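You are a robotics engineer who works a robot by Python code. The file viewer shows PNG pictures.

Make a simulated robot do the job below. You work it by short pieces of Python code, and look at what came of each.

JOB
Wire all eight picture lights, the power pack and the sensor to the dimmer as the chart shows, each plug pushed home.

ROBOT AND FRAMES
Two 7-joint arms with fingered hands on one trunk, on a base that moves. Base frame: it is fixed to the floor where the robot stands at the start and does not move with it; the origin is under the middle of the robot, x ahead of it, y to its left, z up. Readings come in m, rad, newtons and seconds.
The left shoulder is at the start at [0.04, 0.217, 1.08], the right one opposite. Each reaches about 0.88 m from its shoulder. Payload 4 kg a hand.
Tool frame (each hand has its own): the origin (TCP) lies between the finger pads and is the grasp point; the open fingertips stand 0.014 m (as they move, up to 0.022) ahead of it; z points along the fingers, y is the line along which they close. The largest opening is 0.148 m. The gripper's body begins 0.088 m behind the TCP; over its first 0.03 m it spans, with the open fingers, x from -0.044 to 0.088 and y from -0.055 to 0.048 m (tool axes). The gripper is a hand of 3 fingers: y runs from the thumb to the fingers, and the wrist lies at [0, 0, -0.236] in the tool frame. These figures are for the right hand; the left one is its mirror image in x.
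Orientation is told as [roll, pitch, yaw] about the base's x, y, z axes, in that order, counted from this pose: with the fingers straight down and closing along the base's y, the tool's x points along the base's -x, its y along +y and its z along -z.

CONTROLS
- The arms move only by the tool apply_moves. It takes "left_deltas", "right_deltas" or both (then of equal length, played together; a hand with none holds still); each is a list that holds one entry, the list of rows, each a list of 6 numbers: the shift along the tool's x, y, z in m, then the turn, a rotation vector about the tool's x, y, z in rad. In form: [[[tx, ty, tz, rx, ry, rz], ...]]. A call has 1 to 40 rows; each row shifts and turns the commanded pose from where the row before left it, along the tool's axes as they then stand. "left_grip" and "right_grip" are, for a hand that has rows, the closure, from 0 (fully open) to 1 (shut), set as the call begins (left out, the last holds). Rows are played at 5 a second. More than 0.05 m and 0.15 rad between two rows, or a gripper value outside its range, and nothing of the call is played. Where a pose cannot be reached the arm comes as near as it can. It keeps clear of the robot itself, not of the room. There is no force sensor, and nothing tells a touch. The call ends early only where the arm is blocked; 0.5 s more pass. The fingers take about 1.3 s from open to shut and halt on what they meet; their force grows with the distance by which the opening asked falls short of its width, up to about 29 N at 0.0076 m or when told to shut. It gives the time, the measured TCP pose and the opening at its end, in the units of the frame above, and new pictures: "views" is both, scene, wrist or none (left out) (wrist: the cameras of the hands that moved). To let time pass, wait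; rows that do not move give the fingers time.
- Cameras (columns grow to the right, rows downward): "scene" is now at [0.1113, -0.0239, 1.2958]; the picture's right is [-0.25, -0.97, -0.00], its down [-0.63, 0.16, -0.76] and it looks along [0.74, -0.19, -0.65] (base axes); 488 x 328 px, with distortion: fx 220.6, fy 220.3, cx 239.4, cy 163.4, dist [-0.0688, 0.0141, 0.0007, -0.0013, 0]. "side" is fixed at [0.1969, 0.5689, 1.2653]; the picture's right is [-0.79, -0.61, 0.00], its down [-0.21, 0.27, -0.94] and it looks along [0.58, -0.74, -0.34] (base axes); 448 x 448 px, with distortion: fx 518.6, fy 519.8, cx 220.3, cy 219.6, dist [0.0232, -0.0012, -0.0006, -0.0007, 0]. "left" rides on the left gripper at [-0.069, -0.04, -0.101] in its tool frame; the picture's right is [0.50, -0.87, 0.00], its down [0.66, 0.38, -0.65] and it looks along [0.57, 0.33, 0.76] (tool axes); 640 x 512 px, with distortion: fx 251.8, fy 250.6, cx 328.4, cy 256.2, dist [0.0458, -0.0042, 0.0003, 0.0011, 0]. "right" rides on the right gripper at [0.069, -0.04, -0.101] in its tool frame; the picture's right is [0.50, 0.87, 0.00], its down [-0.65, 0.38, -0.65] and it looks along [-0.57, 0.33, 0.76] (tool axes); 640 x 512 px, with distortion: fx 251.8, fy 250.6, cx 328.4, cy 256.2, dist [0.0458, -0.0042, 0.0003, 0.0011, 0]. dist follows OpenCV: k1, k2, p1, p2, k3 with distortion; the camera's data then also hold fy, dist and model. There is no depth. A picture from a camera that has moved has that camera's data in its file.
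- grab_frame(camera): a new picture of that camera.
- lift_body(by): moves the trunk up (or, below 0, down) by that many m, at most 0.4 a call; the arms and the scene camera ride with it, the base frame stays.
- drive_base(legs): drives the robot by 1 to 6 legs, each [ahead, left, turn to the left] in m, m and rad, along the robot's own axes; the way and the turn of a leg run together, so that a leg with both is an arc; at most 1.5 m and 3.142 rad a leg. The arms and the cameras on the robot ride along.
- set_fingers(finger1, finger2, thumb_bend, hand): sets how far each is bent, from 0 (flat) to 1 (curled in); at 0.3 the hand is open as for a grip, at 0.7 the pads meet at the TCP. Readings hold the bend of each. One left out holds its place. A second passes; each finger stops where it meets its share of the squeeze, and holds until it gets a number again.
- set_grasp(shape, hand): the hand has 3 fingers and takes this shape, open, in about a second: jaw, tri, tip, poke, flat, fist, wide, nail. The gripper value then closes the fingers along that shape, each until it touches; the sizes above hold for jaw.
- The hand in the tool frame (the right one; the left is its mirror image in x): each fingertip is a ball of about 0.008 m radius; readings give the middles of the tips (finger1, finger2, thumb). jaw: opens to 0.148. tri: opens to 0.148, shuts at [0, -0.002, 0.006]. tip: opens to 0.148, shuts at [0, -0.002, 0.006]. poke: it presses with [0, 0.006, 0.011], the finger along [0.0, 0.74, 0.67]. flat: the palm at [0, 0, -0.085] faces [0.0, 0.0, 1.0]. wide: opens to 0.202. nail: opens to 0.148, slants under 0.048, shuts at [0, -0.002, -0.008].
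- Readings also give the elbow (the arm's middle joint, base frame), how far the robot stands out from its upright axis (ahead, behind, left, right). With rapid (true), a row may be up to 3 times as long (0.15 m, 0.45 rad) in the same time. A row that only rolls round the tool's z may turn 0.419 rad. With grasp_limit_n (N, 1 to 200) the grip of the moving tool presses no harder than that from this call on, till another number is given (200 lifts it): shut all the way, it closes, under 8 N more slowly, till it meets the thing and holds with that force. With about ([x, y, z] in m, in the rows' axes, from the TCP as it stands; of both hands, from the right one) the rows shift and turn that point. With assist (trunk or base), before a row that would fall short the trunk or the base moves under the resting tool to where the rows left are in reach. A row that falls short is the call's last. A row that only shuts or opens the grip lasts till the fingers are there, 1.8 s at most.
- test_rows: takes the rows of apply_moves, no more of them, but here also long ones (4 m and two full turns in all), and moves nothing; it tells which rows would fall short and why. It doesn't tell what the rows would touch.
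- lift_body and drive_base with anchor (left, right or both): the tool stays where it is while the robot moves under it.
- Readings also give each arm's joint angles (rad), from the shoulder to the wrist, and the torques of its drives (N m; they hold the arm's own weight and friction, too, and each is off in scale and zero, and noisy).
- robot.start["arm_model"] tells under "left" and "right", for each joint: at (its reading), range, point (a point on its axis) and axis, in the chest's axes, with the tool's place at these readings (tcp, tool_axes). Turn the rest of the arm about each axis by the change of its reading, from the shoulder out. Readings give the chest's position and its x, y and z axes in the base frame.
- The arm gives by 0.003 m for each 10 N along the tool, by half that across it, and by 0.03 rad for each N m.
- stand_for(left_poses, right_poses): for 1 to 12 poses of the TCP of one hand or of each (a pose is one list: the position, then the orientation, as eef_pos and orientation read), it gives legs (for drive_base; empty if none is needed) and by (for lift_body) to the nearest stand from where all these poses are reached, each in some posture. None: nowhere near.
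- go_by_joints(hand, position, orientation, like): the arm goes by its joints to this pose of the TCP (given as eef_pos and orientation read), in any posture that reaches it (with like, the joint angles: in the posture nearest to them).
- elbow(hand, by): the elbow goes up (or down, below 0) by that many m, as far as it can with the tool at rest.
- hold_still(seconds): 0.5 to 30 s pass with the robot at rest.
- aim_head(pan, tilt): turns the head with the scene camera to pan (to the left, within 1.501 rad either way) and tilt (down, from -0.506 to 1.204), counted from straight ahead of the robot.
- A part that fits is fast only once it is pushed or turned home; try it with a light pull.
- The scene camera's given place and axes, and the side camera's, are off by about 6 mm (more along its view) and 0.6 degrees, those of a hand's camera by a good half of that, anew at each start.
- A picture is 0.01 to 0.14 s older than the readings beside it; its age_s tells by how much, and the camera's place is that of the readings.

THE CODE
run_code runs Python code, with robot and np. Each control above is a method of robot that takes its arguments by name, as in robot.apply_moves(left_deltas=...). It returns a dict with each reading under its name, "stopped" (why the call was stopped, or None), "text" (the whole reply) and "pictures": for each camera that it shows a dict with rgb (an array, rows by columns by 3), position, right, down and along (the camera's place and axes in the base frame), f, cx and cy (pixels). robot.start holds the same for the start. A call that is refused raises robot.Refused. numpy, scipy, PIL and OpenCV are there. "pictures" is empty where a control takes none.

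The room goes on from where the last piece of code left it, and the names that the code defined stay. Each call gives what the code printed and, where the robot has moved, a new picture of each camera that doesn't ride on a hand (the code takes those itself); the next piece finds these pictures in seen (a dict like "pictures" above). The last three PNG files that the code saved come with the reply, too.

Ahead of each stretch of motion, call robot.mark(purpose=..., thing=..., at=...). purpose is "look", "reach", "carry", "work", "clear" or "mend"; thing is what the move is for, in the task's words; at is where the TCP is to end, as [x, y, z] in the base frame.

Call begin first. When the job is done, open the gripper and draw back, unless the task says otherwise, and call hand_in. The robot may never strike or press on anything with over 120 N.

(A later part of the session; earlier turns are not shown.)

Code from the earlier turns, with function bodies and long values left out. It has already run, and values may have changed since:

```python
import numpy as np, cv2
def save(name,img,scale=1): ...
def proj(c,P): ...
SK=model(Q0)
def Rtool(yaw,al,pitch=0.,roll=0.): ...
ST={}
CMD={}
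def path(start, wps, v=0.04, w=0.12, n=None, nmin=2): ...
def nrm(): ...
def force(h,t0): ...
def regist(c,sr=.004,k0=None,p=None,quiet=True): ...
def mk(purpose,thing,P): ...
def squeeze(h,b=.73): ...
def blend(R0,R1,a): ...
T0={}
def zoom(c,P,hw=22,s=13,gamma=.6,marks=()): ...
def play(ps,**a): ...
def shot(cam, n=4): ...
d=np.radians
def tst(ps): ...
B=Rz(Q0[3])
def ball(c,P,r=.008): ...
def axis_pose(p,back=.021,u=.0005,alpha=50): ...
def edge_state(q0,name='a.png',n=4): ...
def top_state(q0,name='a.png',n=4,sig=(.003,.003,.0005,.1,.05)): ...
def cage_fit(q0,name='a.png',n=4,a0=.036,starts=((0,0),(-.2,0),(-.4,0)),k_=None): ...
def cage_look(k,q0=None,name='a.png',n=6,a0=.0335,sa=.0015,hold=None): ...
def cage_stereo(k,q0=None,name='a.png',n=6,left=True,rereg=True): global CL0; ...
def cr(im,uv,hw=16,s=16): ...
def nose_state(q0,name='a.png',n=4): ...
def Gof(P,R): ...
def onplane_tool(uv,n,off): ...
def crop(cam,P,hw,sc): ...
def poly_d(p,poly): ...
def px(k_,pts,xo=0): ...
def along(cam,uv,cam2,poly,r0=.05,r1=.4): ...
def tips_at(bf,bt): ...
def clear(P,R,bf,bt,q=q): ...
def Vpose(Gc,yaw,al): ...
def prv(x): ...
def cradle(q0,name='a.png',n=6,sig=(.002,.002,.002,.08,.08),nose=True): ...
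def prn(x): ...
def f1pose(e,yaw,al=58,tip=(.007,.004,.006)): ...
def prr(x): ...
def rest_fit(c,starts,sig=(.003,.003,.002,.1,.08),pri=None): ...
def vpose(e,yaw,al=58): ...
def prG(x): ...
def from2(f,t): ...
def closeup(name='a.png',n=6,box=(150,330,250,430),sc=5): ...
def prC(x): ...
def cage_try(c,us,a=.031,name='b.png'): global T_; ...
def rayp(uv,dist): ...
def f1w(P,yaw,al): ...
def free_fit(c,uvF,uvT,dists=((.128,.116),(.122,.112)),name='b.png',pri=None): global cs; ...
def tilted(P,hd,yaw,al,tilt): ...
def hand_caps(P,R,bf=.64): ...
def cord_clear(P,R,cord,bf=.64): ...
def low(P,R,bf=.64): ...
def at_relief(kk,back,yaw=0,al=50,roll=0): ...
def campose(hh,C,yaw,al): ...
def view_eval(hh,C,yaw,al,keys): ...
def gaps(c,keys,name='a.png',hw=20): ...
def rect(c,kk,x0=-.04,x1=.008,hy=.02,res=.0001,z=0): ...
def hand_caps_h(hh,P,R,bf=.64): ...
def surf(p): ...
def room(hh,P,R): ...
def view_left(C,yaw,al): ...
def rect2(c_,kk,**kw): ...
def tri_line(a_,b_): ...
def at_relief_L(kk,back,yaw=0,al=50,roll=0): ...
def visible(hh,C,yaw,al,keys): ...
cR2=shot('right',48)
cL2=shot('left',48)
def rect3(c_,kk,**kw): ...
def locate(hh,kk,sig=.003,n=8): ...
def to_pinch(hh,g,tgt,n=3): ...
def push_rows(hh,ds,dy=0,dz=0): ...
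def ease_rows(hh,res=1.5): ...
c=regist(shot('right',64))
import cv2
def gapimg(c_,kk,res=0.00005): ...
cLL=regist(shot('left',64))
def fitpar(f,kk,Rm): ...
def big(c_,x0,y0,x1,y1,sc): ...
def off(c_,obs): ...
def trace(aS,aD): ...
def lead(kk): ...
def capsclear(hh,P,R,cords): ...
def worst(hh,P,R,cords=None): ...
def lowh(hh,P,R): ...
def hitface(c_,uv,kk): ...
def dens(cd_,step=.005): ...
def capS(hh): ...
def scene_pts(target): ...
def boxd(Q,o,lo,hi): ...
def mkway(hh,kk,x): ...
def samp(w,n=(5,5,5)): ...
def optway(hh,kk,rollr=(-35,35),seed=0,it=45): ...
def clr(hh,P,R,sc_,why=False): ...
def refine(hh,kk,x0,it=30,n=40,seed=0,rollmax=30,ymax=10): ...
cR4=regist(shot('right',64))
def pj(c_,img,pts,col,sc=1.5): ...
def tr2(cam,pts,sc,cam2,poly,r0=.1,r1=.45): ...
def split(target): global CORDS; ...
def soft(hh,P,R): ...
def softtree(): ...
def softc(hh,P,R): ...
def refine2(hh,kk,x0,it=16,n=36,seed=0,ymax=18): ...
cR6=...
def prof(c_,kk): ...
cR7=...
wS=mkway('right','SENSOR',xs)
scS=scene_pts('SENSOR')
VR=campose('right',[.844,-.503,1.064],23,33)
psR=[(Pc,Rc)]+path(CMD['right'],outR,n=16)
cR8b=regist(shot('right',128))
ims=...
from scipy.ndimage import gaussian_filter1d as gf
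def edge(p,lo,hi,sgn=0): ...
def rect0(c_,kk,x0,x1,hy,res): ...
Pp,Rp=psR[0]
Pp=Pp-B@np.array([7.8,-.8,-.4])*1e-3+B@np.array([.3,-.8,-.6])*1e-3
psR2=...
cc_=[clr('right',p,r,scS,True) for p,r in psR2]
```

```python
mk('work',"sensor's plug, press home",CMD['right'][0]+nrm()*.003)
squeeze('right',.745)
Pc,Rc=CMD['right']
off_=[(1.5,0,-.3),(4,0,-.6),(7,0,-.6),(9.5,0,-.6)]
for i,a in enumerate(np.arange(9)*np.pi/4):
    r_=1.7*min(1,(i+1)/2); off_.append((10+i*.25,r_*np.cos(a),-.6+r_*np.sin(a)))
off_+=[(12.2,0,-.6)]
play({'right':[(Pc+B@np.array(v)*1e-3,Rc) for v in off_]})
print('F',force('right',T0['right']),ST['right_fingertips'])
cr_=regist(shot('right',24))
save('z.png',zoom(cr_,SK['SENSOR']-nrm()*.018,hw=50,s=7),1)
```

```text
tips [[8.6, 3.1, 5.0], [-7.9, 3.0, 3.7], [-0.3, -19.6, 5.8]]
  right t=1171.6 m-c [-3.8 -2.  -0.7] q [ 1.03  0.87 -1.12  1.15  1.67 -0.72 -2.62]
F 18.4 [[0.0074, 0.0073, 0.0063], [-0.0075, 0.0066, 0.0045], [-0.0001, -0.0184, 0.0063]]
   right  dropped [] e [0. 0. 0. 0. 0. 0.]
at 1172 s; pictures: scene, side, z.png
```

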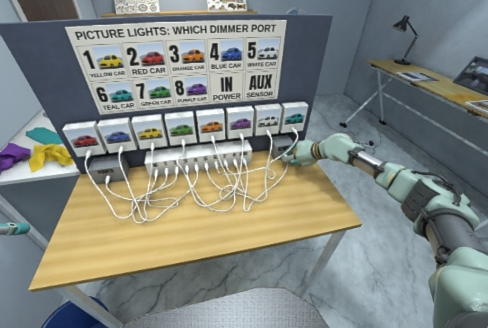

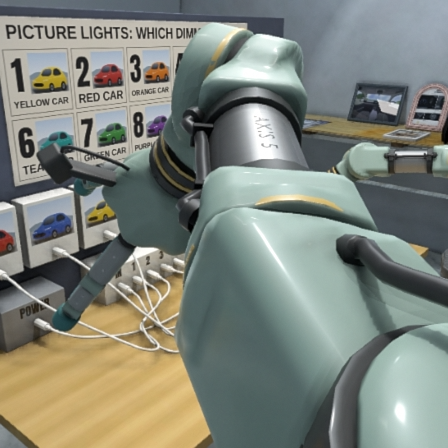

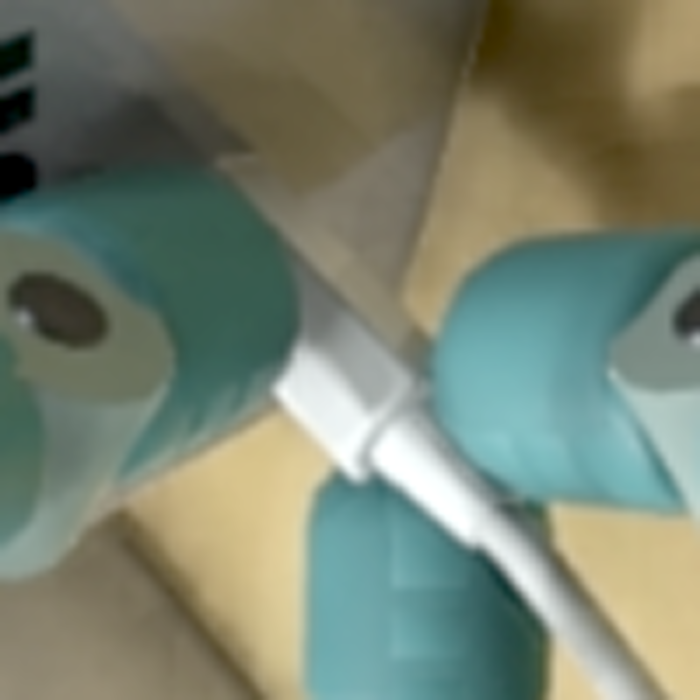

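```python
play({'right':ease_rows('right')})
print('F',force('right',T0['right']))
Pc,Rc=CMD['right']
outR=[(Pc+B@np.array([-.012,-.006,.010]),Rc),wS[2],wS[1],(np.array([.785,-.492,.945]),blend(VR[1],wS[1][1],.65)),VR]
psR=[(Pc,Rc)]+path(CMD['right'],outR,n=16)
cc_=[clr('right',p,r,scS,True) for p,r in psR]; print(cc_[:5])
if tst({'right':psR}):
    mk('clear',"sensor's plug",VR[0])
    play({'right':psR},right_grip=.865)
    cR9=regist(shot('right',96))
    save('g.png',np.hstack([gapimg(cR8b,'SENSOR')]+[gapimg(cR9,kk) for kk in ['SENSOR','teal','white']]),1)
    def Lmeas(c_,kk):
        im=rect0(c_,kk,-.034,.012,.016,.00005); yl=im[...,0]-im[...,2]; lum=im.mean(2)
        row=im[500:600,:,2].mean(0); xs=np.where(row>(row.max()+row.min())/2)[0]
        xs=xs[np.abs(xs-320)<170]; xc=int((xs.min()+xs.max())/2)
        sides=[np.r_[max(xc-260,0):xc-170],np.r_[xc+170:min(xc+260,640)]]
        top=np.mean([edge(yl[:,s_].mean(1),100,260,1) for s_ in sides]); bot=np.mean([edge(lum[:,s_].mean(1),int(top)+25,int(top)+110,-1) for s_ in sides])
        sh=np.mean([edge(im[:,a:b,2].mean(1),650,800,-1) for a,b in ((xc-105,xc-88),(xc+88,xc+105))])
        return round((sh-top-.615*(bot-top))*.05,2)
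    print('L',Lmeas(cR8b,'SENSOR'),Lmeas(cR9,'SENSOR'))
```

```text
right mc -3.7 back 2.7
  right t=1172.3 m-c [-2.7 -1.9 -2.1] q [ 1.06  0.88 -1.16  1.17  1.68 -0.7  -2.62]
F 14.0
[(-2.6, 'sensor', 270), (-1.3, 'te', 270), (8.5, 'te', 270), (16.6, 'te', 270), (20.7, 'te', 270)]
17 rows: every row is in reach
right fingertips at the last pose, as now bent (base frame): [[0.838, -0.441, 0.949], [0.831, -0.427, 0.95], [0.854, -0.426, 0.963]]
  right t=1176.2 m-c [ 1.3 -1.6  0.8] q [ 1.43  0.74 -1.23  1.1   1.8  -1.36 -2.84]
   right  dropped [] e [0. 0. 0. 0. 0. 0.]
L 26.63 25.84
at 1176 s; pictures: scene, side, g.png
```

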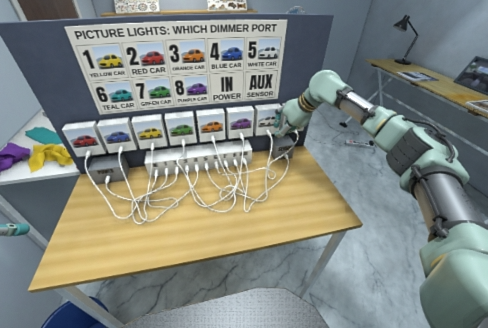

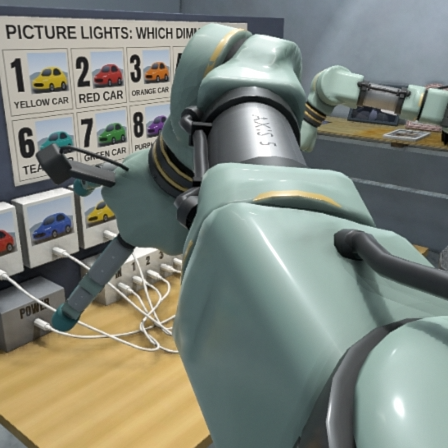

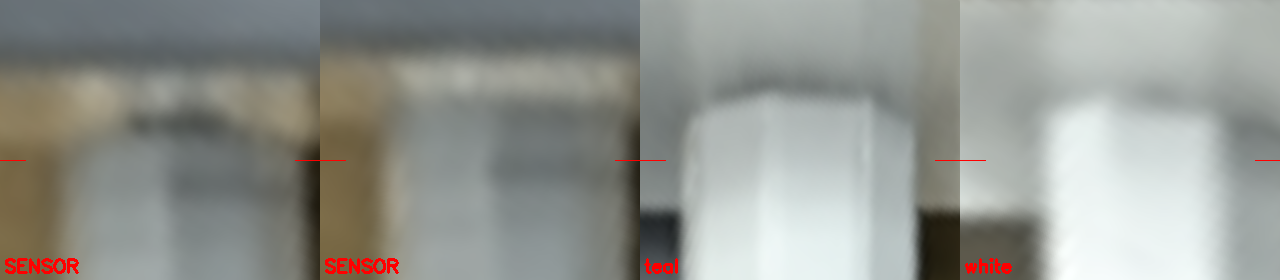

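```python
r1=[gapimg(cR4,'p3'),gapimg(cR4,'p4'),gapimg(c,'p4'),gapimg(cR2,'p4')]
r2=[gapimg(cR2,'p3'),gapimg(c,'p2'),gapimg(cR2,'p2'),gapimg(cR4,'green')]
save('g.png',np.vstack([np.hstack(r1),np.hstack(r2)]),1)
RB=(np.array([.56,-.44,1.06]),Rtool(d(12),d(45)))
psR=path(CMD['right'],[(np.array([.76,-.435,1.0]),blend(CMD['right'][1],RB[1],.3)),RB],n=11)
tst({'right':psR})
```

```text
11 rows: every row is in reach
right fingertips at the last pose, as now bent (base frame): [[0.56, -0.459, 1.049], [0.555, -0.429, 1.049], [0.577, -0.439, 1.068]]
at 1176 s; pictures: scene, side, g.png
```

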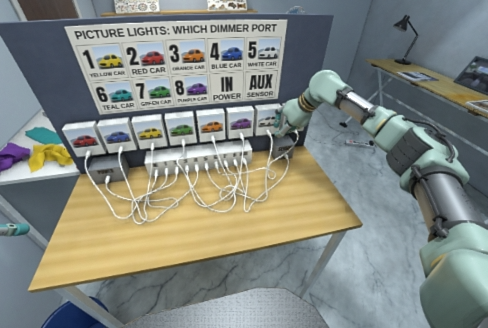

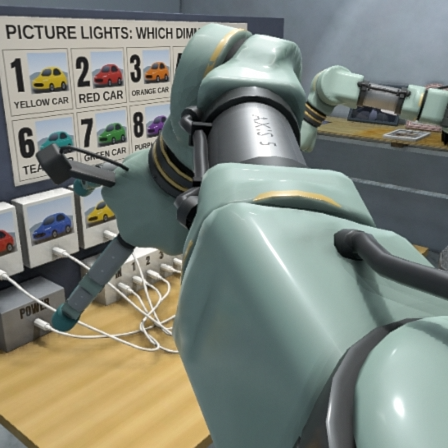

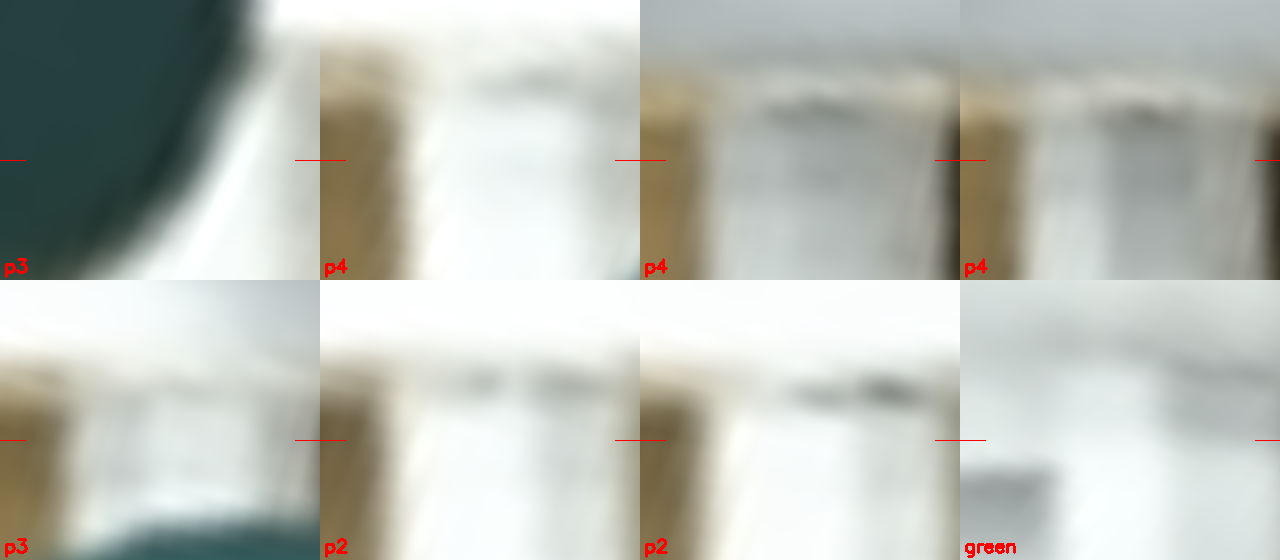

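```python
mk('clear',"right hand, away from the plugs",RB[0])
play({'right':psR},right_grip=0.0)
sF=shot('scene',64)
save('S.png',big(sF,55,105,320,235,4),1)
save('chart.png',big(sF,55,15,300,120,5),1)
print({k_:v for k_,v in ST.items() if 'eef_pos' in k_ or 'gap' in k_})
```

```text
Traceback (most recent call last):
  File "code794", line 2, in <module>
    play({'right':psR},right_grip=0.0)
    ~~~~^^^^^^^^^^^^^^^^^^^^^^^^^^^^^^
  File "code130", line 17, in play
    for h in ps: CMD[h]=ps[h][-1] if not r.get('stopped') else meas(h); info(h)
                                                                        ~~~~^^^
ValueError: setting an array element with a sequence. The requested array has an inhomogeneous shape after 2 dimensions. The detected shape was (2, 3) + inhomogeneous part.
at 1179 s; pictures: scene, side
```

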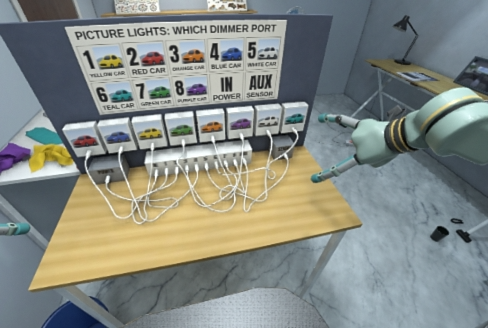

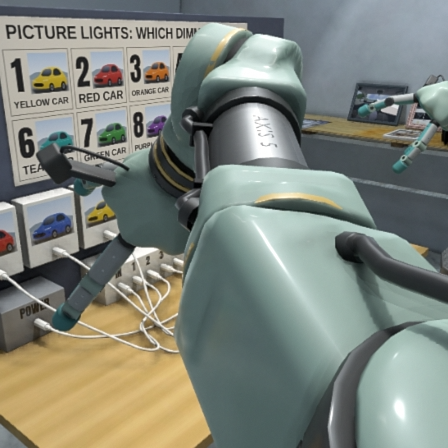

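```python
def avg(cam,n):
    fs=[robot.grab_frame(camera=cam)['pictures'][cam] for _ in range(n)]
    o=dict(fs[-1]); o['rgb']=np.mean([f['rgb'] for f in fs],0).round().astype(np.uint8); return o
sF=avg('scene',24)
save('S.png',big(sF,55,15,320,235,4),1)
rF=avg('right',12); lF=avg('left',12)
save('RL.png',np.hstack([lF['rgb'],rF['rgb']]),1)
save('start.png',np.hstack([robot.start['pictures']['scene']['rgb'],sF['rgb']]),1.3)
print({k_:v for k_,v in ST.items() if 'eef_pos' in k_ or 'gap' in k_ or 'stopped' in k_})
```

```text
{'stopped': None, 'left_eef_pos': [0.5611, 0.2667, 1.0603], 'left_finger_gap': 0.1476, 'right_eef_pos': [0.5603, -0.4428, 1.0607], 'right_finger_gap': 0.1475}
at 1179 s; pictures: S.png, RL.png, start.png
```

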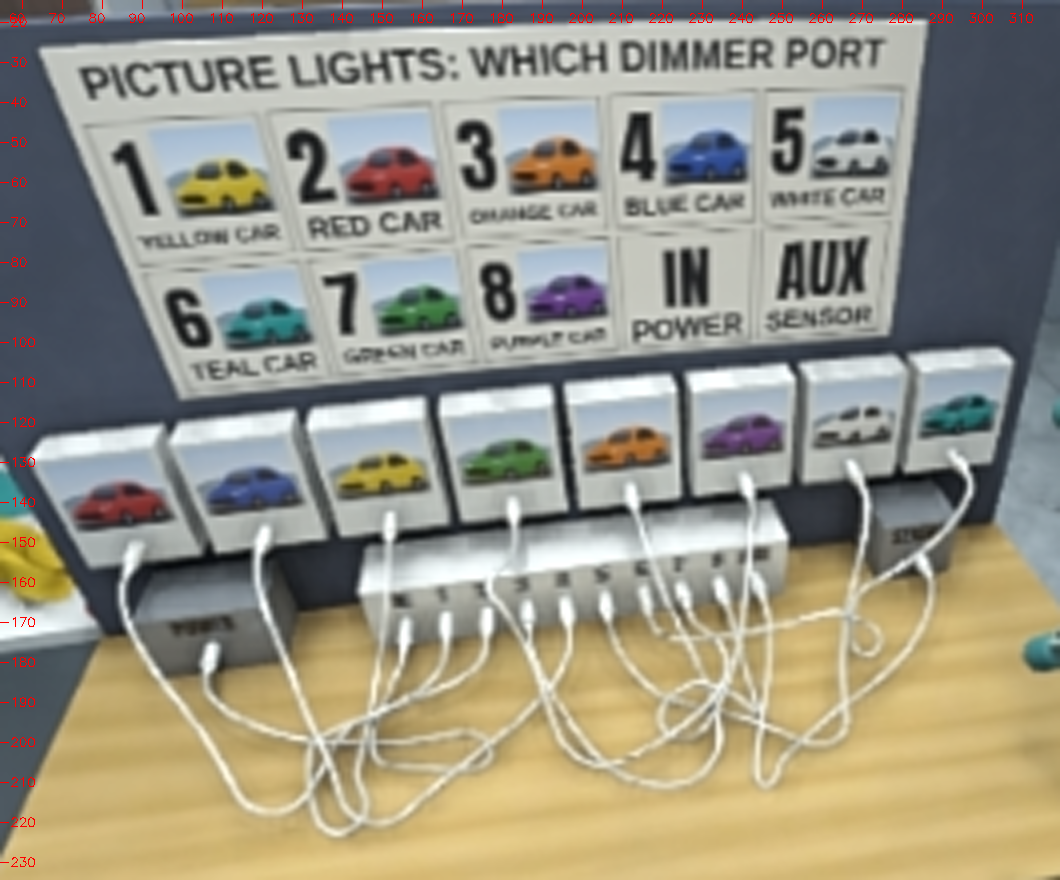

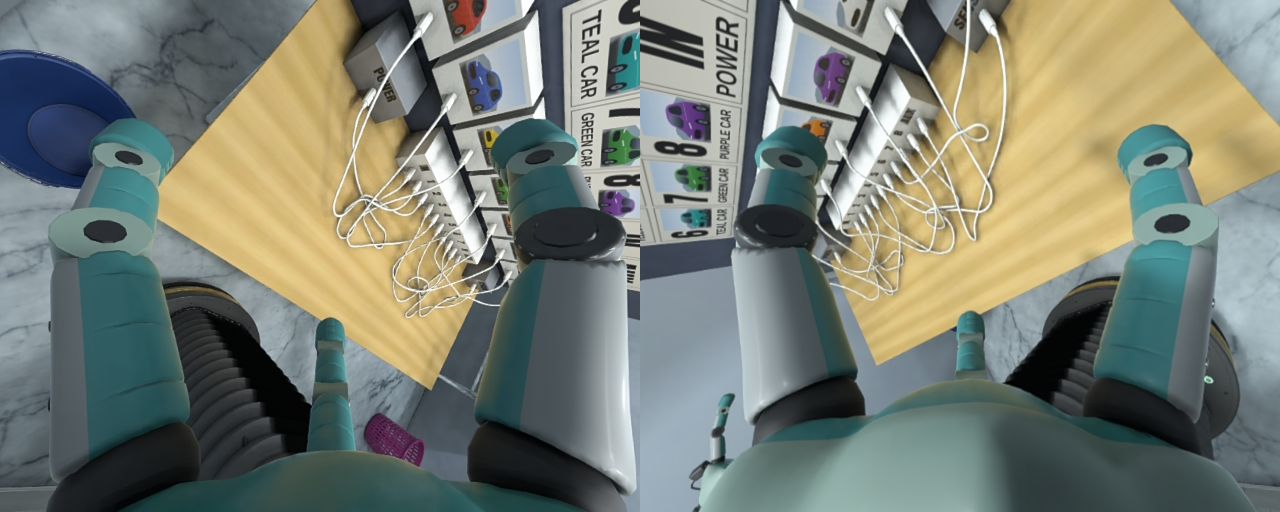

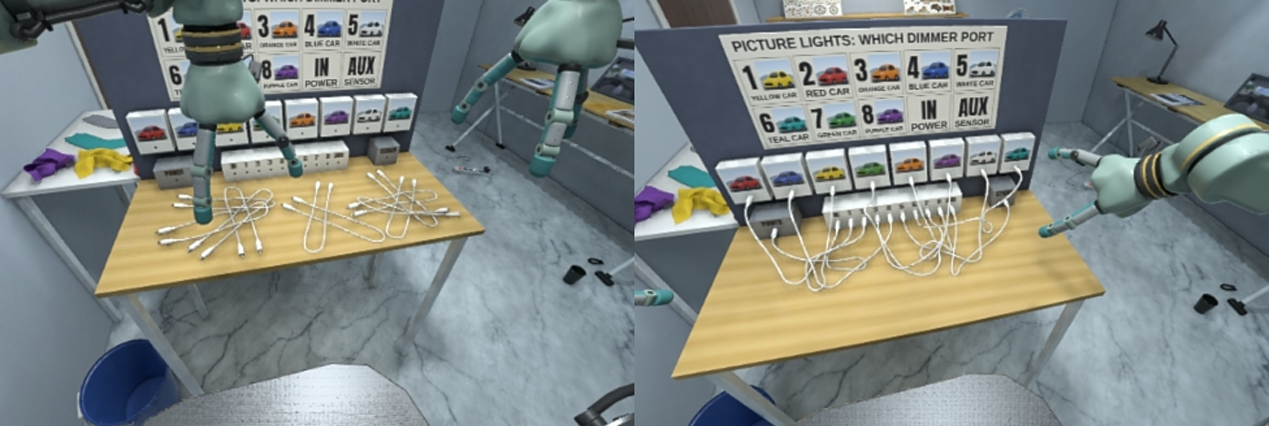

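Request:
hand_in()

```text
Handed in.
```

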